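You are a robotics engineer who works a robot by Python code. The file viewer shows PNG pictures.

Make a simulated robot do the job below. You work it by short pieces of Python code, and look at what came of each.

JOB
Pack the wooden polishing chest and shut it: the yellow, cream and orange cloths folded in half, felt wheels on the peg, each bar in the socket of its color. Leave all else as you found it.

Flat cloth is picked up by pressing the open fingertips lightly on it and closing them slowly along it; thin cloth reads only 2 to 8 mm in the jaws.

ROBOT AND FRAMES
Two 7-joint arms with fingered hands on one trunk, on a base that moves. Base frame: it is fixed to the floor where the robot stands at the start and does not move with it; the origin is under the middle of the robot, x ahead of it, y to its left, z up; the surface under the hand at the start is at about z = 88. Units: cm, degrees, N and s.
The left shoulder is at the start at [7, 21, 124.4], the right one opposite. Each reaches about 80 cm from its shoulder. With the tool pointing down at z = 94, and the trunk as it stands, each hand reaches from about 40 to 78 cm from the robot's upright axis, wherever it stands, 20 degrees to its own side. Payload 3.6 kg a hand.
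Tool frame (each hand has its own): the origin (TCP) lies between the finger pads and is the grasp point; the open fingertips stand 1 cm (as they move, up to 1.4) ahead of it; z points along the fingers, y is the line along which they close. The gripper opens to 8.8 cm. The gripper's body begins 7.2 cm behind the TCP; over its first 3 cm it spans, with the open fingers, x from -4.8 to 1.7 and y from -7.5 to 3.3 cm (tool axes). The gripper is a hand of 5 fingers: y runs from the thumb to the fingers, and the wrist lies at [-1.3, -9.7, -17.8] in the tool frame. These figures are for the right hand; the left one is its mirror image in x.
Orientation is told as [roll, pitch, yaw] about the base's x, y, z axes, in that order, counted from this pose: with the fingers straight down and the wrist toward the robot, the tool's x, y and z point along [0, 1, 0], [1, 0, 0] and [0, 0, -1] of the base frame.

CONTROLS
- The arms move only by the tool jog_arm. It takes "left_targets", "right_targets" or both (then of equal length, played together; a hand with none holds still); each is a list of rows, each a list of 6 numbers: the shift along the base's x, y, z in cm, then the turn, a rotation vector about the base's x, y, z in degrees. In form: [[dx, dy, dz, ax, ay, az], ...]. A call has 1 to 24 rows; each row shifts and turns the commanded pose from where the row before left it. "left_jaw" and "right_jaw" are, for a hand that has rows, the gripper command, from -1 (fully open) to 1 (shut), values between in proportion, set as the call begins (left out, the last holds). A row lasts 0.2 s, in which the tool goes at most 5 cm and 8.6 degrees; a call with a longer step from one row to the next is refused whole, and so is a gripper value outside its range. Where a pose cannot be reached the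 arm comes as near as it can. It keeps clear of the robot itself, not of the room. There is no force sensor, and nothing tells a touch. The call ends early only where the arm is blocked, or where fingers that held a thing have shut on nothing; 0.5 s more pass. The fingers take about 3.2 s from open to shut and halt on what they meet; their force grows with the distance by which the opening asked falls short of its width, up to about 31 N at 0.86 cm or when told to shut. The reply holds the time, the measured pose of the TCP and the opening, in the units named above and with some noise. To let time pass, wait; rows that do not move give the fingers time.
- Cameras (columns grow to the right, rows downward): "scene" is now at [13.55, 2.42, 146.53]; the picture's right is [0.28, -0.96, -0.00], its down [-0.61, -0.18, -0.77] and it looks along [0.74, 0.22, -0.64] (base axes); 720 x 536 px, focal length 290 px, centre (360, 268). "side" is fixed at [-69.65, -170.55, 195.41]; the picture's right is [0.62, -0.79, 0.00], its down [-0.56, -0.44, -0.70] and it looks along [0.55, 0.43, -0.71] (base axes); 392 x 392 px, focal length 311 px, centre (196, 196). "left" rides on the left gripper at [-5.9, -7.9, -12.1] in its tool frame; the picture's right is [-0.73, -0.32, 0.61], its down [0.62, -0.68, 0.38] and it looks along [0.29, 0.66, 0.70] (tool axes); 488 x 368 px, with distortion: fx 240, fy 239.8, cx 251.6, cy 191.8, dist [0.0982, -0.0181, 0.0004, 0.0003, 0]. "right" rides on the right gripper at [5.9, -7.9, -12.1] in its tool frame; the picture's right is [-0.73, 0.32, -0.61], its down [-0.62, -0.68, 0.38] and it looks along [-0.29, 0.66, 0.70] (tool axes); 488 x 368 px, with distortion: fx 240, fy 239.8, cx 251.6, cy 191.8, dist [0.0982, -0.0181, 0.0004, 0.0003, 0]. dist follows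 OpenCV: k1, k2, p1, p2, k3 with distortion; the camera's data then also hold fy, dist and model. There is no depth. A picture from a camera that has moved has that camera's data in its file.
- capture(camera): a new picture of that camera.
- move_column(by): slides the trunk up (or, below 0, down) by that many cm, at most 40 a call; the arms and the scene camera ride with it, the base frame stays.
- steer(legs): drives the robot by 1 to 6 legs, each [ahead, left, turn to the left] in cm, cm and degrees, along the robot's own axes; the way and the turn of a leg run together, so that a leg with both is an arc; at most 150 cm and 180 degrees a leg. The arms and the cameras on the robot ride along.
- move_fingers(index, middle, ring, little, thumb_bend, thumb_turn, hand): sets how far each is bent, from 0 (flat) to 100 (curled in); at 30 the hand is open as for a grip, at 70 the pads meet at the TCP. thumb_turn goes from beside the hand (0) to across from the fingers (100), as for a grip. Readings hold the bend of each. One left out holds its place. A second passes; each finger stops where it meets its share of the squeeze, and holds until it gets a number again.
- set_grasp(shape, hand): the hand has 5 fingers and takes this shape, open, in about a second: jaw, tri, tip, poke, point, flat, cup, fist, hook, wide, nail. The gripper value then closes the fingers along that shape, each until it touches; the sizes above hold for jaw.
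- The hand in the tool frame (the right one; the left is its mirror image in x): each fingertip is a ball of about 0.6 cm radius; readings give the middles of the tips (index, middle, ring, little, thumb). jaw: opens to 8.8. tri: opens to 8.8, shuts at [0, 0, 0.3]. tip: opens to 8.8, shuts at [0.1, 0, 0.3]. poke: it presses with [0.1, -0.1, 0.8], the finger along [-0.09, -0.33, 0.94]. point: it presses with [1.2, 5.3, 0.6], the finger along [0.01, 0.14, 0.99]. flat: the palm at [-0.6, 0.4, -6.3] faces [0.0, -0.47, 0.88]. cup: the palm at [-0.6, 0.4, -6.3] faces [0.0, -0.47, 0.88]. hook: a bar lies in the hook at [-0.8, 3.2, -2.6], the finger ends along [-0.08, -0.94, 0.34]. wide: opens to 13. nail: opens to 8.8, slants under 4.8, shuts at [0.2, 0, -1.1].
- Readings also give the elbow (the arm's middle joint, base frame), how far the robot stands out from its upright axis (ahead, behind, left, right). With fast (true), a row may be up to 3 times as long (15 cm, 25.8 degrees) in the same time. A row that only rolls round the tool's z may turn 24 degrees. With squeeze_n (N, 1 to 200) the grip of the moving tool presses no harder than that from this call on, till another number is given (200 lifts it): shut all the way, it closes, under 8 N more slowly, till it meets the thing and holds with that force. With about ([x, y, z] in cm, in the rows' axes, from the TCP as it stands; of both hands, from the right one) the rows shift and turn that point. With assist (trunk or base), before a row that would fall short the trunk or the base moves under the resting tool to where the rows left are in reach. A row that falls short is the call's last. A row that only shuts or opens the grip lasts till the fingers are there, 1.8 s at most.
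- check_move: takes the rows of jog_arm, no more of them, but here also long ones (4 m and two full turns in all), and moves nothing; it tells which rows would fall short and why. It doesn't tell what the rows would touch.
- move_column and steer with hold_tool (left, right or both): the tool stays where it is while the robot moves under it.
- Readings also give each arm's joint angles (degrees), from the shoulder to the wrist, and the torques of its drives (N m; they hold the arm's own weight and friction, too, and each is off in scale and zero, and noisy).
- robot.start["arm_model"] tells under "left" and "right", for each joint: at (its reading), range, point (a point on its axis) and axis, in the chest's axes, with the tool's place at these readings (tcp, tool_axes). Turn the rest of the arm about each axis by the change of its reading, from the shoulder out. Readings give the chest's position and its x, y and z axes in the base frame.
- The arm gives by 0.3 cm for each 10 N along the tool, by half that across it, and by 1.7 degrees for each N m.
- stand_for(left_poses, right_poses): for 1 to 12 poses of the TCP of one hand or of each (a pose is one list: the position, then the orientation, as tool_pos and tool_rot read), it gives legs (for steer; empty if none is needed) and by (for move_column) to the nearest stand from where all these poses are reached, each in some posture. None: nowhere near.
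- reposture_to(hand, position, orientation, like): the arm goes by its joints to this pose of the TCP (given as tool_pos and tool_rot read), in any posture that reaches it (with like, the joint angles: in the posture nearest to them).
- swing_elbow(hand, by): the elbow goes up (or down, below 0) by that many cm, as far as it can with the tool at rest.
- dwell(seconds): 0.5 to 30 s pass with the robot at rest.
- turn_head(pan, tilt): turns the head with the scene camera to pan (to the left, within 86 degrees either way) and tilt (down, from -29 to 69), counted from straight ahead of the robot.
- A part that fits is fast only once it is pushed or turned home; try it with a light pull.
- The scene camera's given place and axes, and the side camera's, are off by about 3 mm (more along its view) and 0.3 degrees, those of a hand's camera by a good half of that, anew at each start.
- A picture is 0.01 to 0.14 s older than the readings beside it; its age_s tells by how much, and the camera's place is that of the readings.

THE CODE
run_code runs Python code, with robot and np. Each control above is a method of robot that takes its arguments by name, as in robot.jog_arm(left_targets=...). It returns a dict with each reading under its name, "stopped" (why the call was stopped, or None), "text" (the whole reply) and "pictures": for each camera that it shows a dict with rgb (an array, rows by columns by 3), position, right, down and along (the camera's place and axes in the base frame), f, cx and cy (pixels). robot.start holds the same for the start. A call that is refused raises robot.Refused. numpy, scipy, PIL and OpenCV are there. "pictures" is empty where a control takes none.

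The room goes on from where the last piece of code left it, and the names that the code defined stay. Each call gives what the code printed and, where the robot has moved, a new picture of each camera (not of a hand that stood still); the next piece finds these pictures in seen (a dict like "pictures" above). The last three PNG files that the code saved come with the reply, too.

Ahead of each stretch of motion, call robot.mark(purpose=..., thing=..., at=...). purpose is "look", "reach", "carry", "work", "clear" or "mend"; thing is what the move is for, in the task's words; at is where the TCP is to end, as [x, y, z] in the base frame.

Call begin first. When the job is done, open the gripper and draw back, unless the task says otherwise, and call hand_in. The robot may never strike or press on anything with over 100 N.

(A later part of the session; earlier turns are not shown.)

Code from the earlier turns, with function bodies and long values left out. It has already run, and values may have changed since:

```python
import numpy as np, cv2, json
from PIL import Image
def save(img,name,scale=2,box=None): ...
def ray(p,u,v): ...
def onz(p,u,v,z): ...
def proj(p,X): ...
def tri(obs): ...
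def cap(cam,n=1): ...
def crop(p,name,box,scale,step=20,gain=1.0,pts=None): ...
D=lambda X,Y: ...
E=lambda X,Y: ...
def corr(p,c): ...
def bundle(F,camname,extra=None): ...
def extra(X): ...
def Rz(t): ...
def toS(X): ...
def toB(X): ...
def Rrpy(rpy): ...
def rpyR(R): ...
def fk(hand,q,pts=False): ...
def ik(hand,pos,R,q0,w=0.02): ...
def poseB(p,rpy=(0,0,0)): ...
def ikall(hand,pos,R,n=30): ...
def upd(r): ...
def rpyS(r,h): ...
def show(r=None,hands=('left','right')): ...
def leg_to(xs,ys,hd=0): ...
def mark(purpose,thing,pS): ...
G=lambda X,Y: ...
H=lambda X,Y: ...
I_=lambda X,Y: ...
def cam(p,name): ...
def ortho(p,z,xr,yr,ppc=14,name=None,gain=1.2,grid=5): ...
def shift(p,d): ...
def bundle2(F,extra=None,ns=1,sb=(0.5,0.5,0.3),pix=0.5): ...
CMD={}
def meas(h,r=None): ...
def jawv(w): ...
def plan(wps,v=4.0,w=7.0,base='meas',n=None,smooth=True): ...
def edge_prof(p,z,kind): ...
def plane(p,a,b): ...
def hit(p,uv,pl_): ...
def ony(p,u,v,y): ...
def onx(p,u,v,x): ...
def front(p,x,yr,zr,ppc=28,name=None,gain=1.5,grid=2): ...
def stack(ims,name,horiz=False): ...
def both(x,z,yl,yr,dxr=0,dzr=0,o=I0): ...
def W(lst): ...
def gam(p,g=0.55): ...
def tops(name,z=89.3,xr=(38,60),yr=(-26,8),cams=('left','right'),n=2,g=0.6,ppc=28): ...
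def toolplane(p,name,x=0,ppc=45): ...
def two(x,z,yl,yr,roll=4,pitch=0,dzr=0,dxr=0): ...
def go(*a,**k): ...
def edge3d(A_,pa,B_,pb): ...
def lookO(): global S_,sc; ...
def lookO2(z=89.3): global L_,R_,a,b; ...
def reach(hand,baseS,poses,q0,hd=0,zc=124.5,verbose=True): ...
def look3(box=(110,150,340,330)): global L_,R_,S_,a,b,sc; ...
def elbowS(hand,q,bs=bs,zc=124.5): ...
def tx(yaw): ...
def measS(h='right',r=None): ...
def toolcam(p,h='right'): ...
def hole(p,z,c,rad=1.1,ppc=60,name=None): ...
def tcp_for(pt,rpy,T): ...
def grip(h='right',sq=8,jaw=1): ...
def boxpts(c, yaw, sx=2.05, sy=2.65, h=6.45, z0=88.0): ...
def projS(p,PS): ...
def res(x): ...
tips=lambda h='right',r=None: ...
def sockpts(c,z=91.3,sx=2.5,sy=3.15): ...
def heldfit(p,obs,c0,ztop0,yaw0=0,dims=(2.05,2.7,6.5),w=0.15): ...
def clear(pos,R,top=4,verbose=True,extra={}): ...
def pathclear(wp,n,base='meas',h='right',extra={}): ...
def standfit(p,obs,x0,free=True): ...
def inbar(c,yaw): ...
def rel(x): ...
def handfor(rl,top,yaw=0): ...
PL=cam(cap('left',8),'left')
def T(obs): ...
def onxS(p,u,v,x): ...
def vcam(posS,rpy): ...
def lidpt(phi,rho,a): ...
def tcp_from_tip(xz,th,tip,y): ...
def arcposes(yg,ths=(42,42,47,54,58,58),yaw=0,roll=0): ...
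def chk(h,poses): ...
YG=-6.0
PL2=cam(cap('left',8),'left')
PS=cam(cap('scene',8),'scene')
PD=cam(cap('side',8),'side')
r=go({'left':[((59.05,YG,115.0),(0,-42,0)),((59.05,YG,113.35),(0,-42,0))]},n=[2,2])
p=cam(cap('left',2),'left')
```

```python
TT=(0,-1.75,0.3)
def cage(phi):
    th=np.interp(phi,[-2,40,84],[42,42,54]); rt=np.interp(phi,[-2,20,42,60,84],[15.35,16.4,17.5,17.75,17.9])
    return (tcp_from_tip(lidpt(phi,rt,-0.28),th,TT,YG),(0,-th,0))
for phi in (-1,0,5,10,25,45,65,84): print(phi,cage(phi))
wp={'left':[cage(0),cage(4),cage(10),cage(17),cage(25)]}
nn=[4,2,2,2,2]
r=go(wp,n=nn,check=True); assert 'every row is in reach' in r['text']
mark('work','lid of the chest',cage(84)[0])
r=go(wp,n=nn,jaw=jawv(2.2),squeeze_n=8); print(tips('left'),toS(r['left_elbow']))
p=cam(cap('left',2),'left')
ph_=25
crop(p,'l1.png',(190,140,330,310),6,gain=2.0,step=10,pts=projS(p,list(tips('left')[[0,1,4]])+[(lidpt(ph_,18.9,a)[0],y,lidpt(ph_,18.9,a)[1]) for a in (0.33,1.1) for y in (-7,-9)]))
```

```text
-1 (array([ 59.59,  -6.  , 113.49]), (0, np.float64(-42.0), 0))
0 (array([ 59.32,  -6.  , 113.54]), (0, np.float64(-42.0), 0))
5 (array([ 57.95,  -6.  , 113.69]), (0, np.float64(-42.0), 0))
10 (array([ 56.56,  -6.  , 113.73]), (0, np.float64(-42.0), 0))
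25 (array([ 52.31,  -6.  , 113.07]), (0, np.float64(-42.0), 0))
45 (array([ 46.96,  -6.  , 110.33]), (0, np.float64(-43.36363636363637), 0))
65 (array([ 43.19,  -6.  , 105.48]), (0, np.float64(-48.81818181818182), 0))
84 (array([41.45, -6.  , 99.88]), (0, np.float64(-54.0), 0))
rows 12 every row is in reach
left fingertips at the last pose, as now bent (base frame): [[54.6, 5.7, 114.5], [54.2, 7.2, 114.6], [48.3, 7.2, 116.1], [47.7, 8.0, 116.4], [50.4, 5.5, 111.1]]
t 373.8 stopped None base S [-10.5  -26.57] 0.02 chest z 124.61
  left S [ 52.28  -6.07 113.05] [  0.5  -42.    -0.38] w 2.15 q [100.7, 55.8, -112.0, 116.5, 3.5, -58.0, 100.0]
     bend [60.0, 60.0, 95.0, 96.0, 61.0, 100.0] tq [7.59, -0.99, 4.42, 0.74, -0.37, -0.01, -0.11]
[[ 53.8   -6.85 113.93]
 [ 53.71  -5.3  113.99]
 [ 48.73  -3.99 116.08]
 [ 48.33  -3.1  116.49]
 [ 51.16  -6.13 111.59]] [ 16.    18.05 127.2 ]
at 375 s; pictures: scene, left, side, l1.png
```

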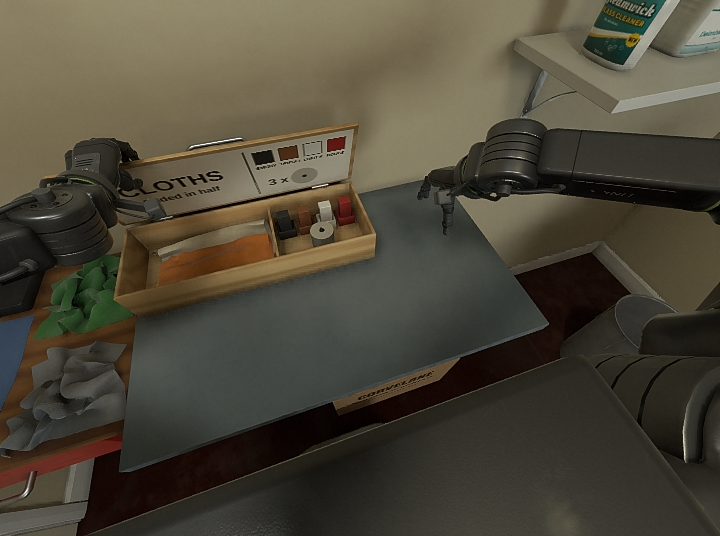

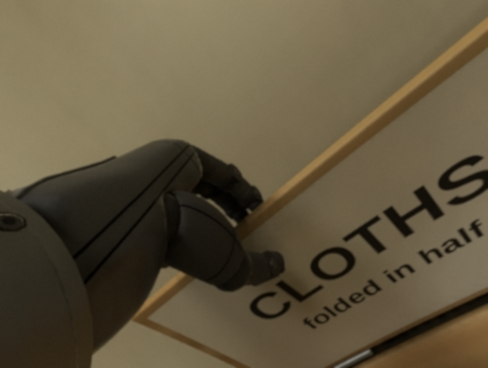

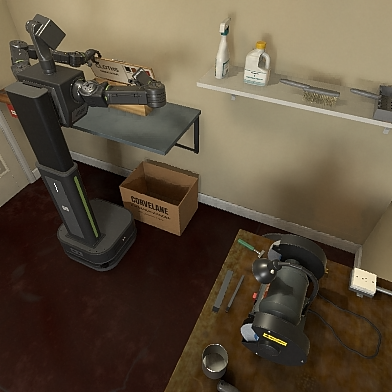

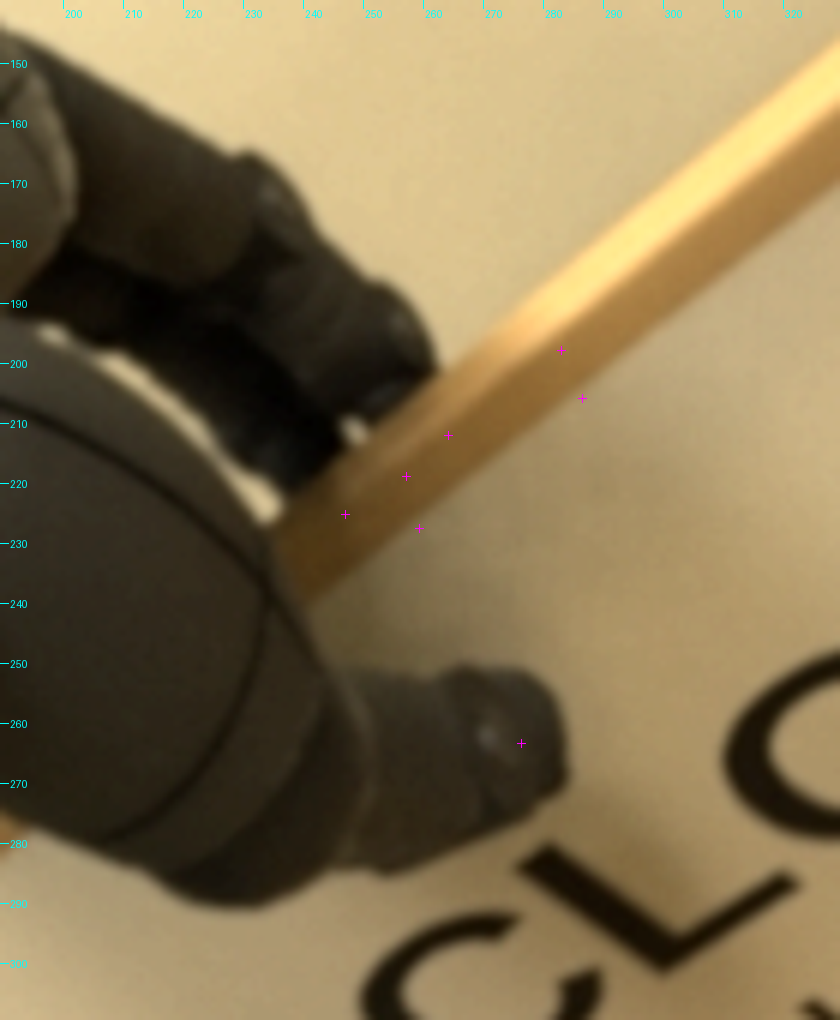

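```python
wp={'left':[cage(f) for f in (31,38,45,52,59,65,70)]}
nn=[2,2,2,2,2,2,2]
r=go(wp,n=nn,check=True,base='cmd'); assert 'every row is in reach' in r['text']
r=go(wp,n=nn,base='cmd'); print(tips('left'),toS(r['left_elbow']))
p=cam(cap('left',2),'left')
ph_=70
crop(p,'l1.png',(190,140,330,310),6,gain=2.0,step=10,pts=projS(p,list(tips('left')[[0,1,4]])+[(lidpt(ph_,18.9,a)[0],y,lidpt(ph_,18.9,a)[1]) for a in (0.33,1.1) for y in (-7,-9)]))
```

```text
rows 14 every row is in reach
left fingertips at the last pose, as now bent (base frame): [[44.2, 3.2, 105.1], [43.9, 4.8, 105.1], [38.5, 4.9, 106.5], [37.8, 5.6, 106.8], [41.9, 3.5, 102.5]]
t 380.6 stopped None base S [-10.5  -26.57] 0.02 chest z 124.57
  left S [ 42.51  -6.03 104.11] [  0.2  -50.    -0.08] w 1.99 q [78.1, 62.5, -113.4, 130.2, -30.7, -74.1, 111.2]
     bend [59.0, 59.0, 95.0, 96.0, 61.0, 100.0] tq [5.62, 1.44, 3.74, 2.45, -0.68, -0.32, 0.0]
[[ 43.9   -6.79 105.15]
 [ 44.02  -5.28 105.26]
 [ 38.57  -3.96 106.61]
 [ 38.11  -3.06 106.95]
 [ 41.6   -6.1  102.51]] [ 12.69  20.15 120.  ]
at 382 s; pictures: scene, left, side, l1.png
```

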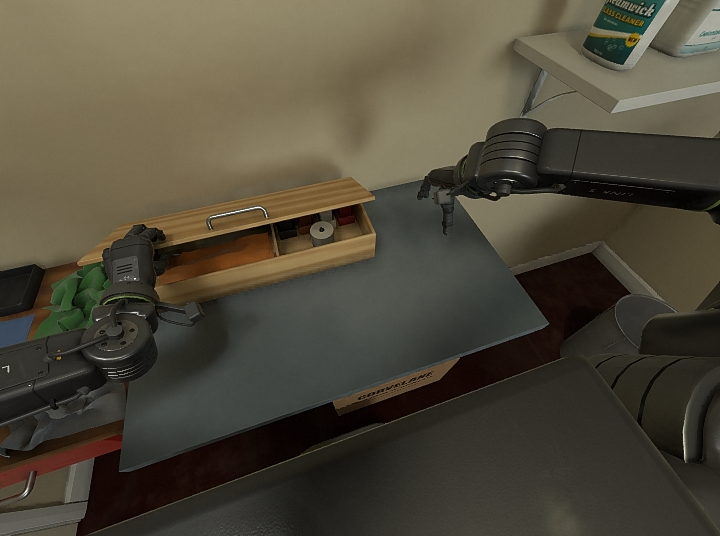

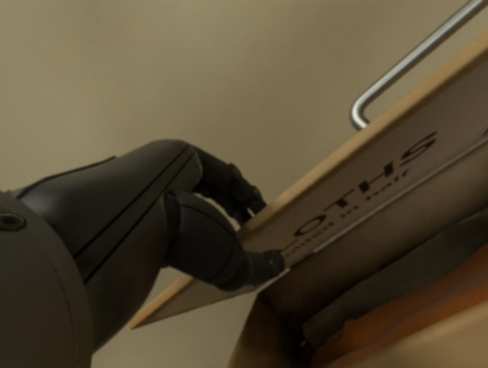

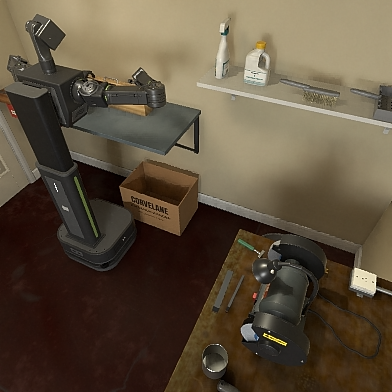

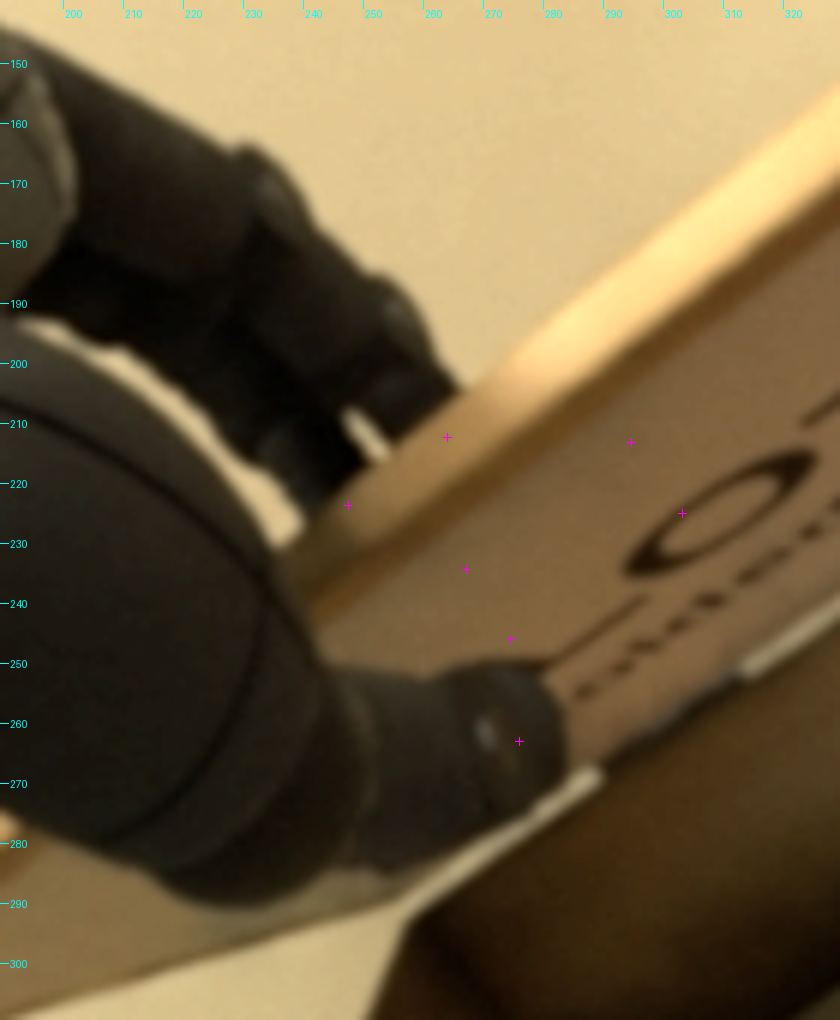

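```python
FT=(0,1.85,0.3)
def push(phi,rf,th=50): return (tcp_from_tip(lidpt(phi,rf,1.7),th,FT,YG),(0,-th,0))
wps=[push(72,16.8),push(78,16.8),push(83,17.0),push(86.5,17.5),push(90.8,17.65)]
for p_,o_ in wps: print(p_.round(2),'finger',(p_+Rrpy(o_)@np.array(FT)).round(2),'thumb',(p_+Rrpy(o_)@np.array((0,-1.75,0.3))).round(2))
wp={'left':wps}; nn=[2,2,2,3,3]
r=go(wp,n=nn,check=True,base='cmd'); assert 'every row is in reach' in r['text']
r=go(wp,n=nn,base='cmd'); print(tips('left'),toS(r['left_elbow']))
p=cam(cap('left',2),'left'); pr=cam(cap('right',2),'right')
crop(p,'l1.png',(130,60,488,368),3,gain=1.8,step=20,pts=projS(p,list(tips('left')[[0,1,4]])))
crop(pr,'r1.png',(0,0,280,210),3.8,gain=1.6,step=20)
```

```text
[ 41.63  -6.   102.28] finger [ 43.05  -6.   103.51] thumb [ 40.73  -6.   100.75]
[ 41.    -6.   100.63] finger [ 42.42  -6.   101.86] thumb [40.11 -6.   99.1 ]
[40.41 -6.   99.23] finger [ 41.83  -6.   100.46] thumb [39.52 -6.   97.7 ]
[39.72 -6.   98.24] finger [41.14 -6.   99.47] thumb [38.82 -6.   96.71]
[39.41 -6.   96.93] finger [40.83 -6.   98.15] thumb [38.51 -6.   95.4 ]
rows 12 every row is in reach
left fingertips at the last pose, as now bent (base frame): [[41.2, 2.6, 98.0], [41.0, 4.0, 98.0], [35.4, 4.2, 99.4], [34.7, 4.9, 99.7], [38.8, 2.8, 95.3]]
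t 387.1 stopped None base S [-10.5  -26.57] 0.02 chest z 124.53
  left S [39.35 -6.03 96.97] [  0.1  -49.9   -0.08] w 2.15 q [50.7, 62.0, -97.8, 125.5, -45.6, -73.2, 111.4]
     bend [60.0, 59.0, 95.0, 96.0, 61.0, 100.0] tq [4.74, 3.52, 3.17, 3.3, -0.69, -0.25, 0.01]
[[40.66 -6.8  98.03]
 [40.86 -5.27 98.12]
 [35.41 -3.94 99.47]
 [34.96 -3.04 99.82]
 [38.43 -6.1  95.37]] [  9.56  19.95 113.5 ]
at 389 s; pictures: scene, left, side, l1.png, r1.png
```

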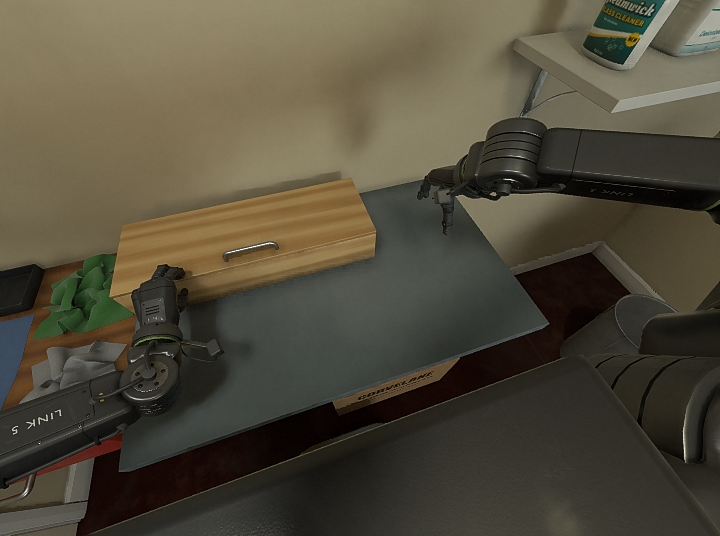

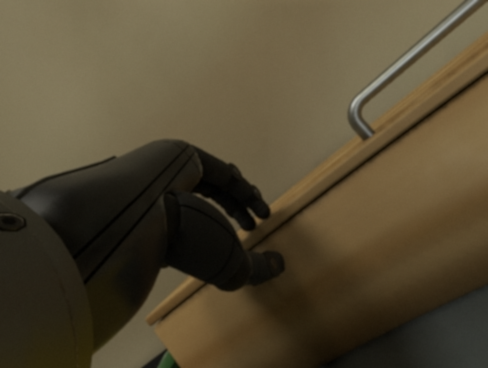

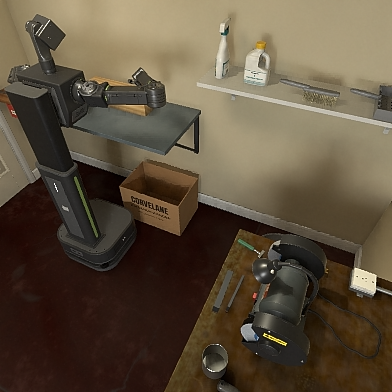

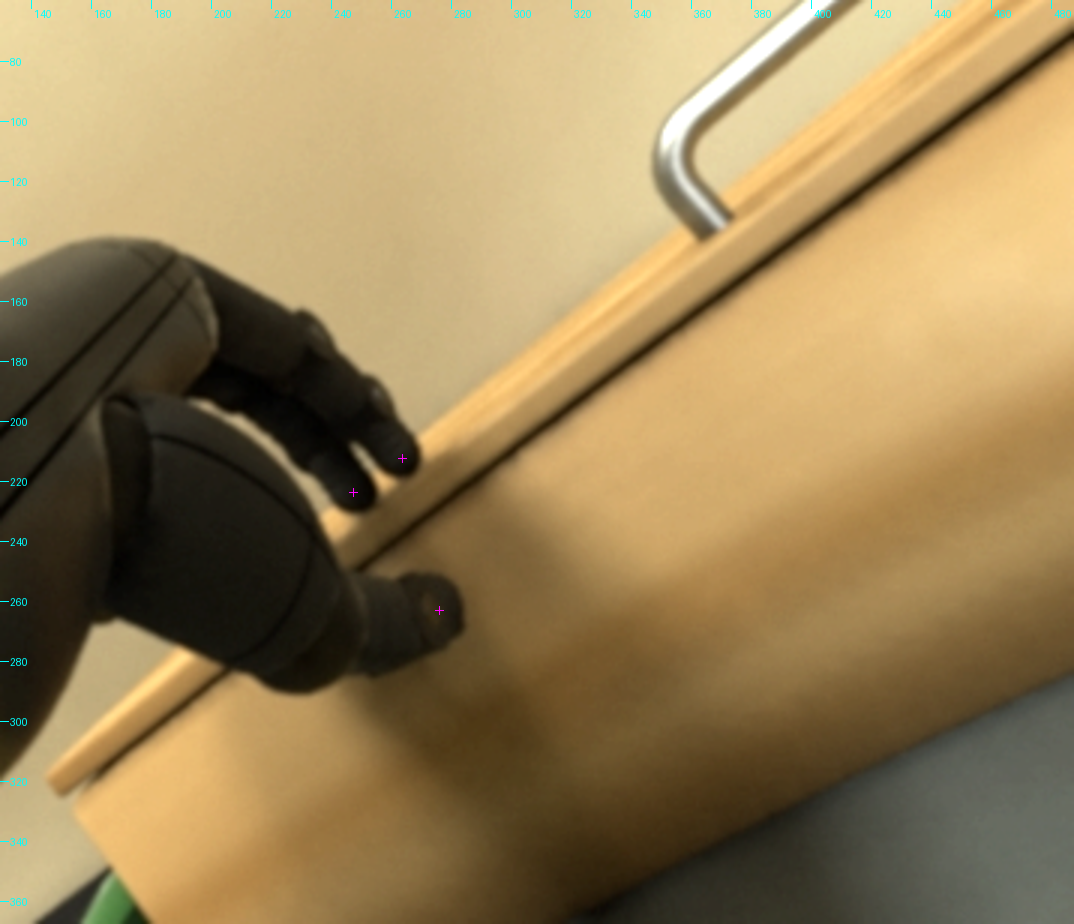

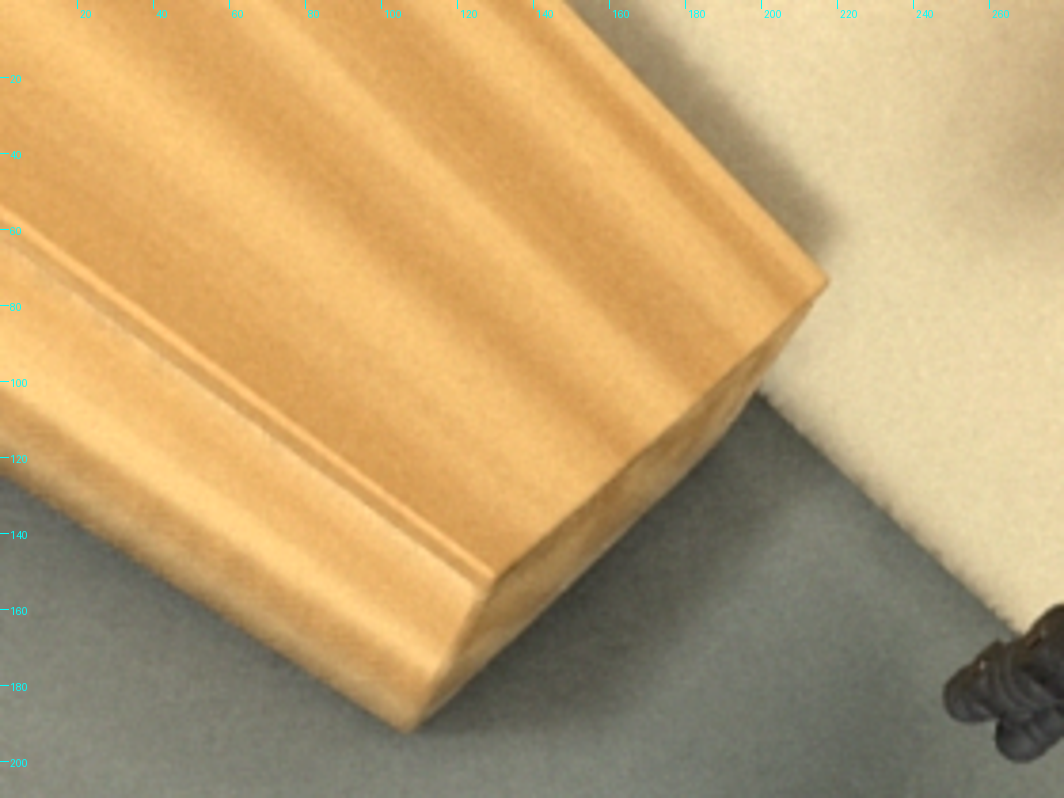

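```python
def gapinfo(p):
    # vertical profile on the plane x=39.9 at several y
    from scipy.ndimage import map_coordinates
    g=p['rgb'].astype(float).mean(2); zs=np.arange(95.6,98.2,0.05); out=[]
    for y in (-10,-13,-16):
        prof=np.mean([map_coordinates(g,projS(p,[(39.9,y+dy,z) for z in zs])[:,::-1].T,order=1) for dy in np.arange(-0.6,0.61,0.1)],0)
        i=prof.argmin(); lo=np.median(prof[:6]); half=(prof[i]+min(lo,prof[i+4:i+12].max()))/2; k=np.where(prof<half)[0]; k=k[abs(k-i)<10]
        out.append((y,round(zs[k[0]],2),round(zs[k[-1]],2),round(prof[i]/lo,2)))
    print(out)
p0=p; gapinfo(p0)
c,Rc=CMD['left']
r=go({'left':[(c+[0,0,-0.42],Rc)]},n=[3],base='cmd'); print(tips('left'))
p=cam(cap('left',2),'left'); gapinfo(p); pr2=cam(cap('right',2),'right')
print('right cam change',np.abs(pr2['rgb'].astype(float)-pr['rgb'])[:200,:240].mean())
crop(p,'l1.png',(130,60,488,368),3,gain=1.8,step=20,pts=projS(p,list(tips('left')[[0,1,4]])))
```

```text
[(-10, np.float64(96.7), np.float64(96.9), np.float64(0.23)), (-13, np.float64(96.65), np.float64(96.85), np.float64(0.23)), (-16, np.float64(96.65), np.float64(96.85), np.float64(0.19))]
t 392.5 stopped None base S [-10.5  -26.57] 0.02 chest z 124.53
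  left S [39.31 -6.05 96.7 ] [  0.1  -50.2   -0.08] w 2.26 q [50.2, 61.7, -97.9, 124.9, -46.4, -73.2, 111.9]
     bend [59.0, 58.0, 95.0, 96.0, 61.0, 100.0] tq [3.51, 4.51, 1.84, 2.69, 0.26, 0.08, -0.09]
[[40.7  -6.83 97.85]
 [40.72 -5.35 97.94]
 [35.36 -3.96 99.18]
 [34.91 -3.06 99.53]
 [38.41 -6.12 95.1 ]]
[(-10, np.float64(96.65), np.float64(96.85), np.float64(0.33)), (-13, np.float64(96.6), np.float64(96.85), np.float64(0.35)), (-16, np.float64(96.6), np.float64(96.85), np.float64(0.33))]
right cam change 2.454902777777778
at 395 s; pictures: scene, side, l1.png
```

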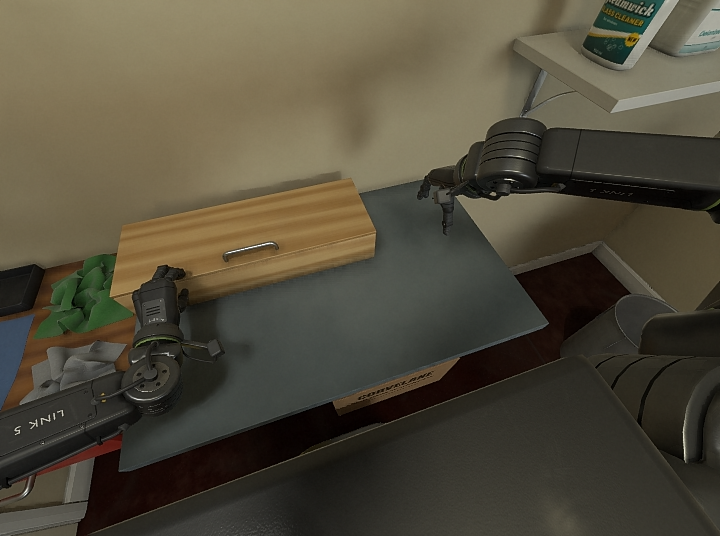

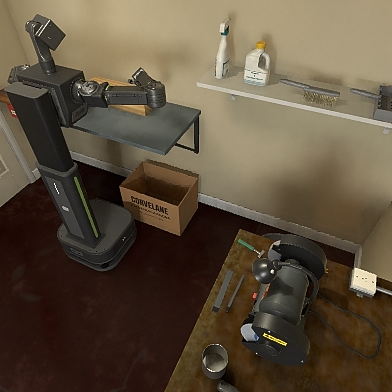

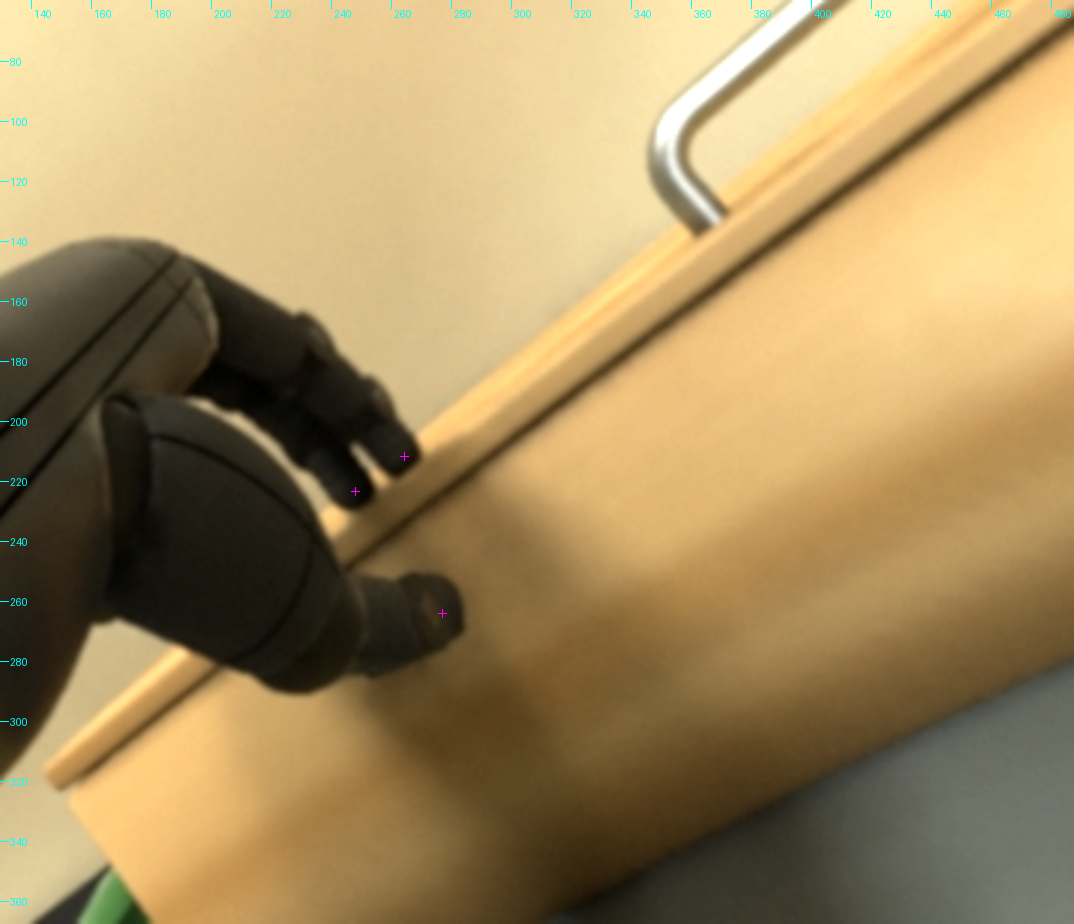

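```python
wp={'left':[((38.6,-5.8,99.5),(0,-48,0)),((33.5,-1.0,107.5),(0,-25,0))]}; nn=[2,5]
r=go(wp,n=nn,check=True)
if 'every row is in reach' in r['text']:
    mark('clear','lid of the chest',(33.5,-1.0,107.5))
    r=go(wp,n=nn,jaw=-1); print(tips('left'),toS(r['left_elbow']))
    PS2=cam(cap('scene',3),'scene')
    crop(PS2,'s1.png',(0,150,480,490),2.3,gain=1.5,step=40)
```

```text
rows 7 left hand would fall short: row 6, 7 (row 6: joint 4 at its end (1 is at the shoulder); short by 2.0 cm and 4.0 degrees; the last pose is in reach with the trunk moved by 10.0 cm; with assist the robot looks for a place from which the rows are in reach)
left fingertips at the last pose, as now bent (base frame): [[34.7, 6.3, 107.7], [34.3, 7.7, 107.7], [30.0, 8.1, 111.2], [29.5, 8.9, 111.7], [31.4, 6.3, 106.3]]
at 397 s; pictures: scene, side
```

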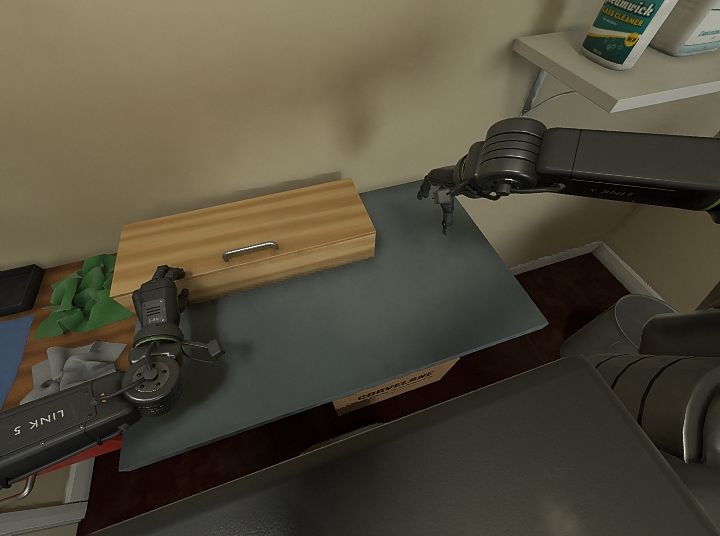

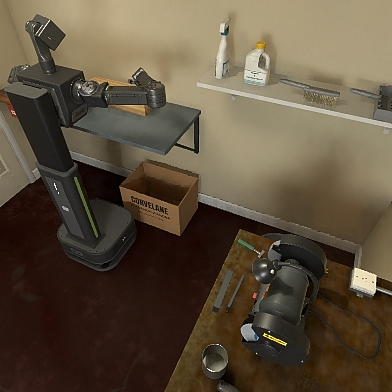

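```python
for endp,th in [((37.5,4,113),25),((39,5,113),25),((40,4,113),22)]:
    wp={'left':[((38.6,-5.5,100.0),(0,-47,0)),(endp,(0,-th,0))]}; nn=[2,6]
    r=go(wp,n=nn,check=True)
    if 'every row is in reach' in r['text']:
        mark('clear','lid of the chest',endp)
        r=go(wp,n=nn,jaw=-1); print(tips('left'),toS(r['left_elbow']))
        PS2=cam(cap('scene',3),'scene')
        crop(PS2,'s1.png',(0,150,480,490),2.3,gain=1.5,step=40)
        break
```

```text
rows 8 every row is in reach
left fingertips at the last pose, as now bent (base frame): [[37.4, 12.1, 113.2], [37.1, 13.4, 113.2], [32.8, 13.9, 116.7], [32.2, 14.7, 117.2], [34.2, 12.1, 111.8]]
t 401.9 stopped None base S [-10.5  -26.57] 0.02 chest z 124.53
  left S [ 37.52   4.02 112.81] [ -0.   -24.8   -0.28] w 8.31 q [77.4, 90.6, -76.5, 138.2, 37.2, -53.6, 65.9]
     bend [30.0, 30.0, 95.0, 96.0, 34.0, 98.0] tq [3.1, 1.82, 3.98, 0.4, -0.57, 0.2, 0.02]
[[ 42.11   3.21 114.66]
 [ 42.15   4.69 114.61]
 [ 35.03   6.13 116.74]
 [ 34.77   7.03 117.25]
 [ 33.06   4.01 110.63]] [ -0.68  24.9  124.7 ]
at 404 s; pictures: scene, left, side, s1.png
```

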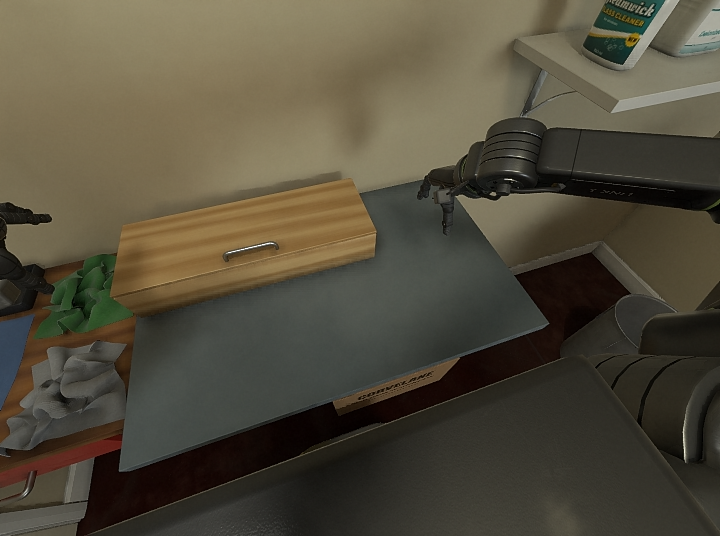

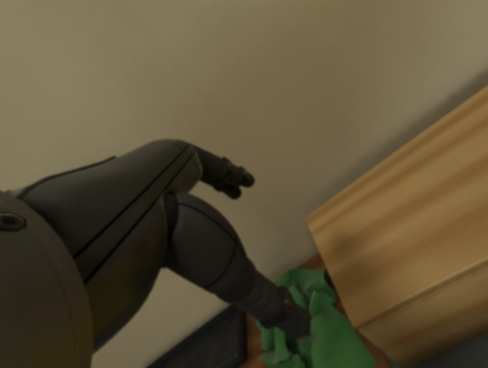

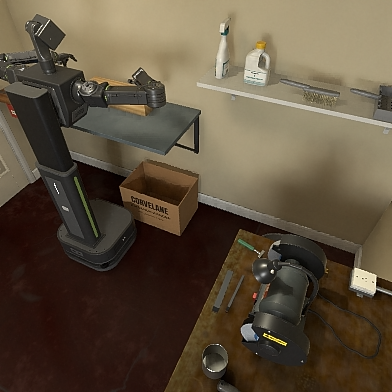

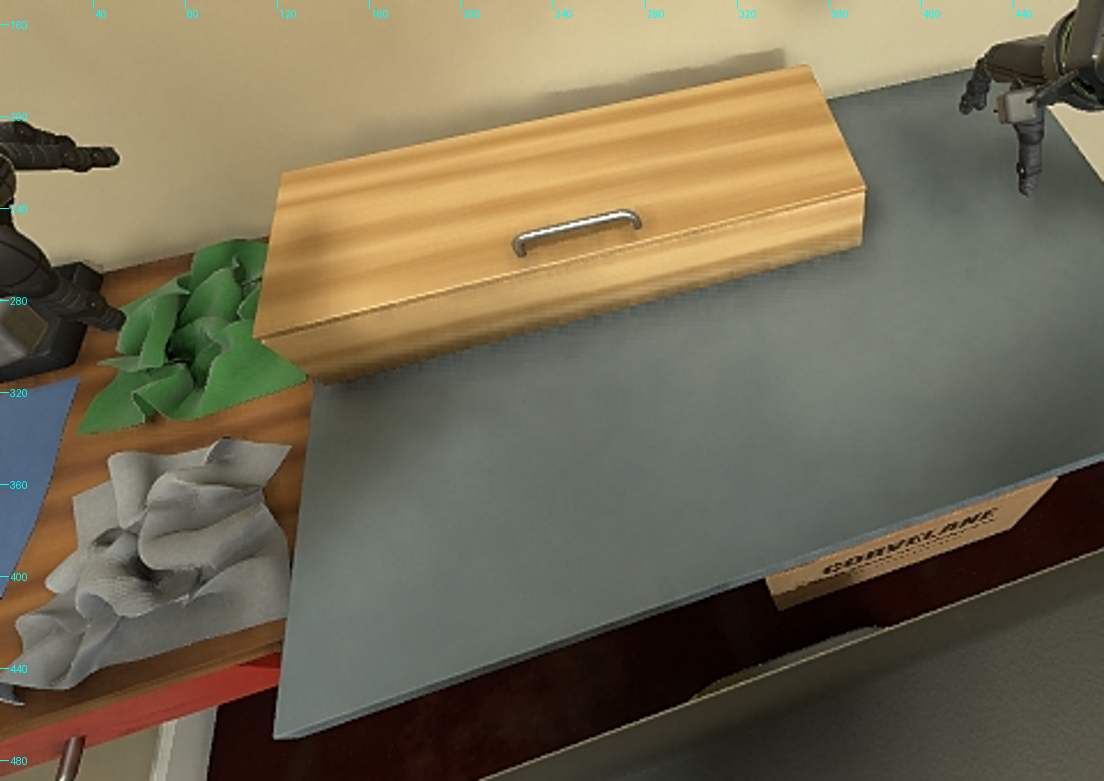

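```python
pr3=cam(cap('right',2),'right')
a=Image.fromarray(pr2['rgb'][110:200,80:170]).resize((540,540),Image.BICUBIC); b_=Image.fromarray(pr3['rgb'][110:200,80:170]).resize((540,540),Image.BICUBIC)
im=Image.new('RGB',(1085,540)); im.paste(a,(0,0)); im.paste(b_,(545,0)); im.save('r1.png')
print(toS(onz(PS2,134,317,88)),toS(onz(PS2,374,256,88)))
```

```text
[40.79  7.68 88.  ] [ 40.42 -45.7   88.  ]
at 406 s; pictures: r1.png
```

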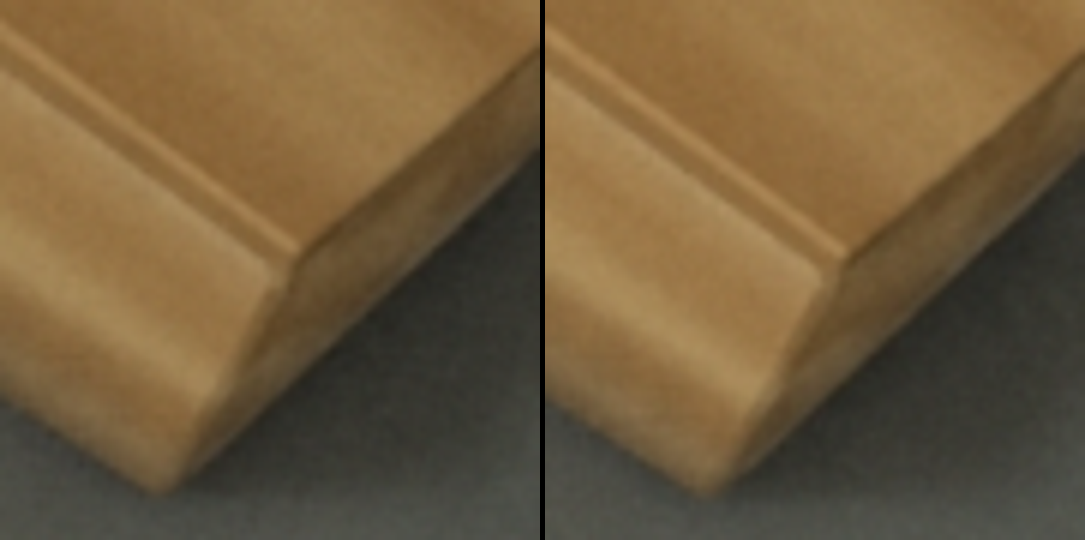

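Request:
hand_in()

```text
Handed in.
```

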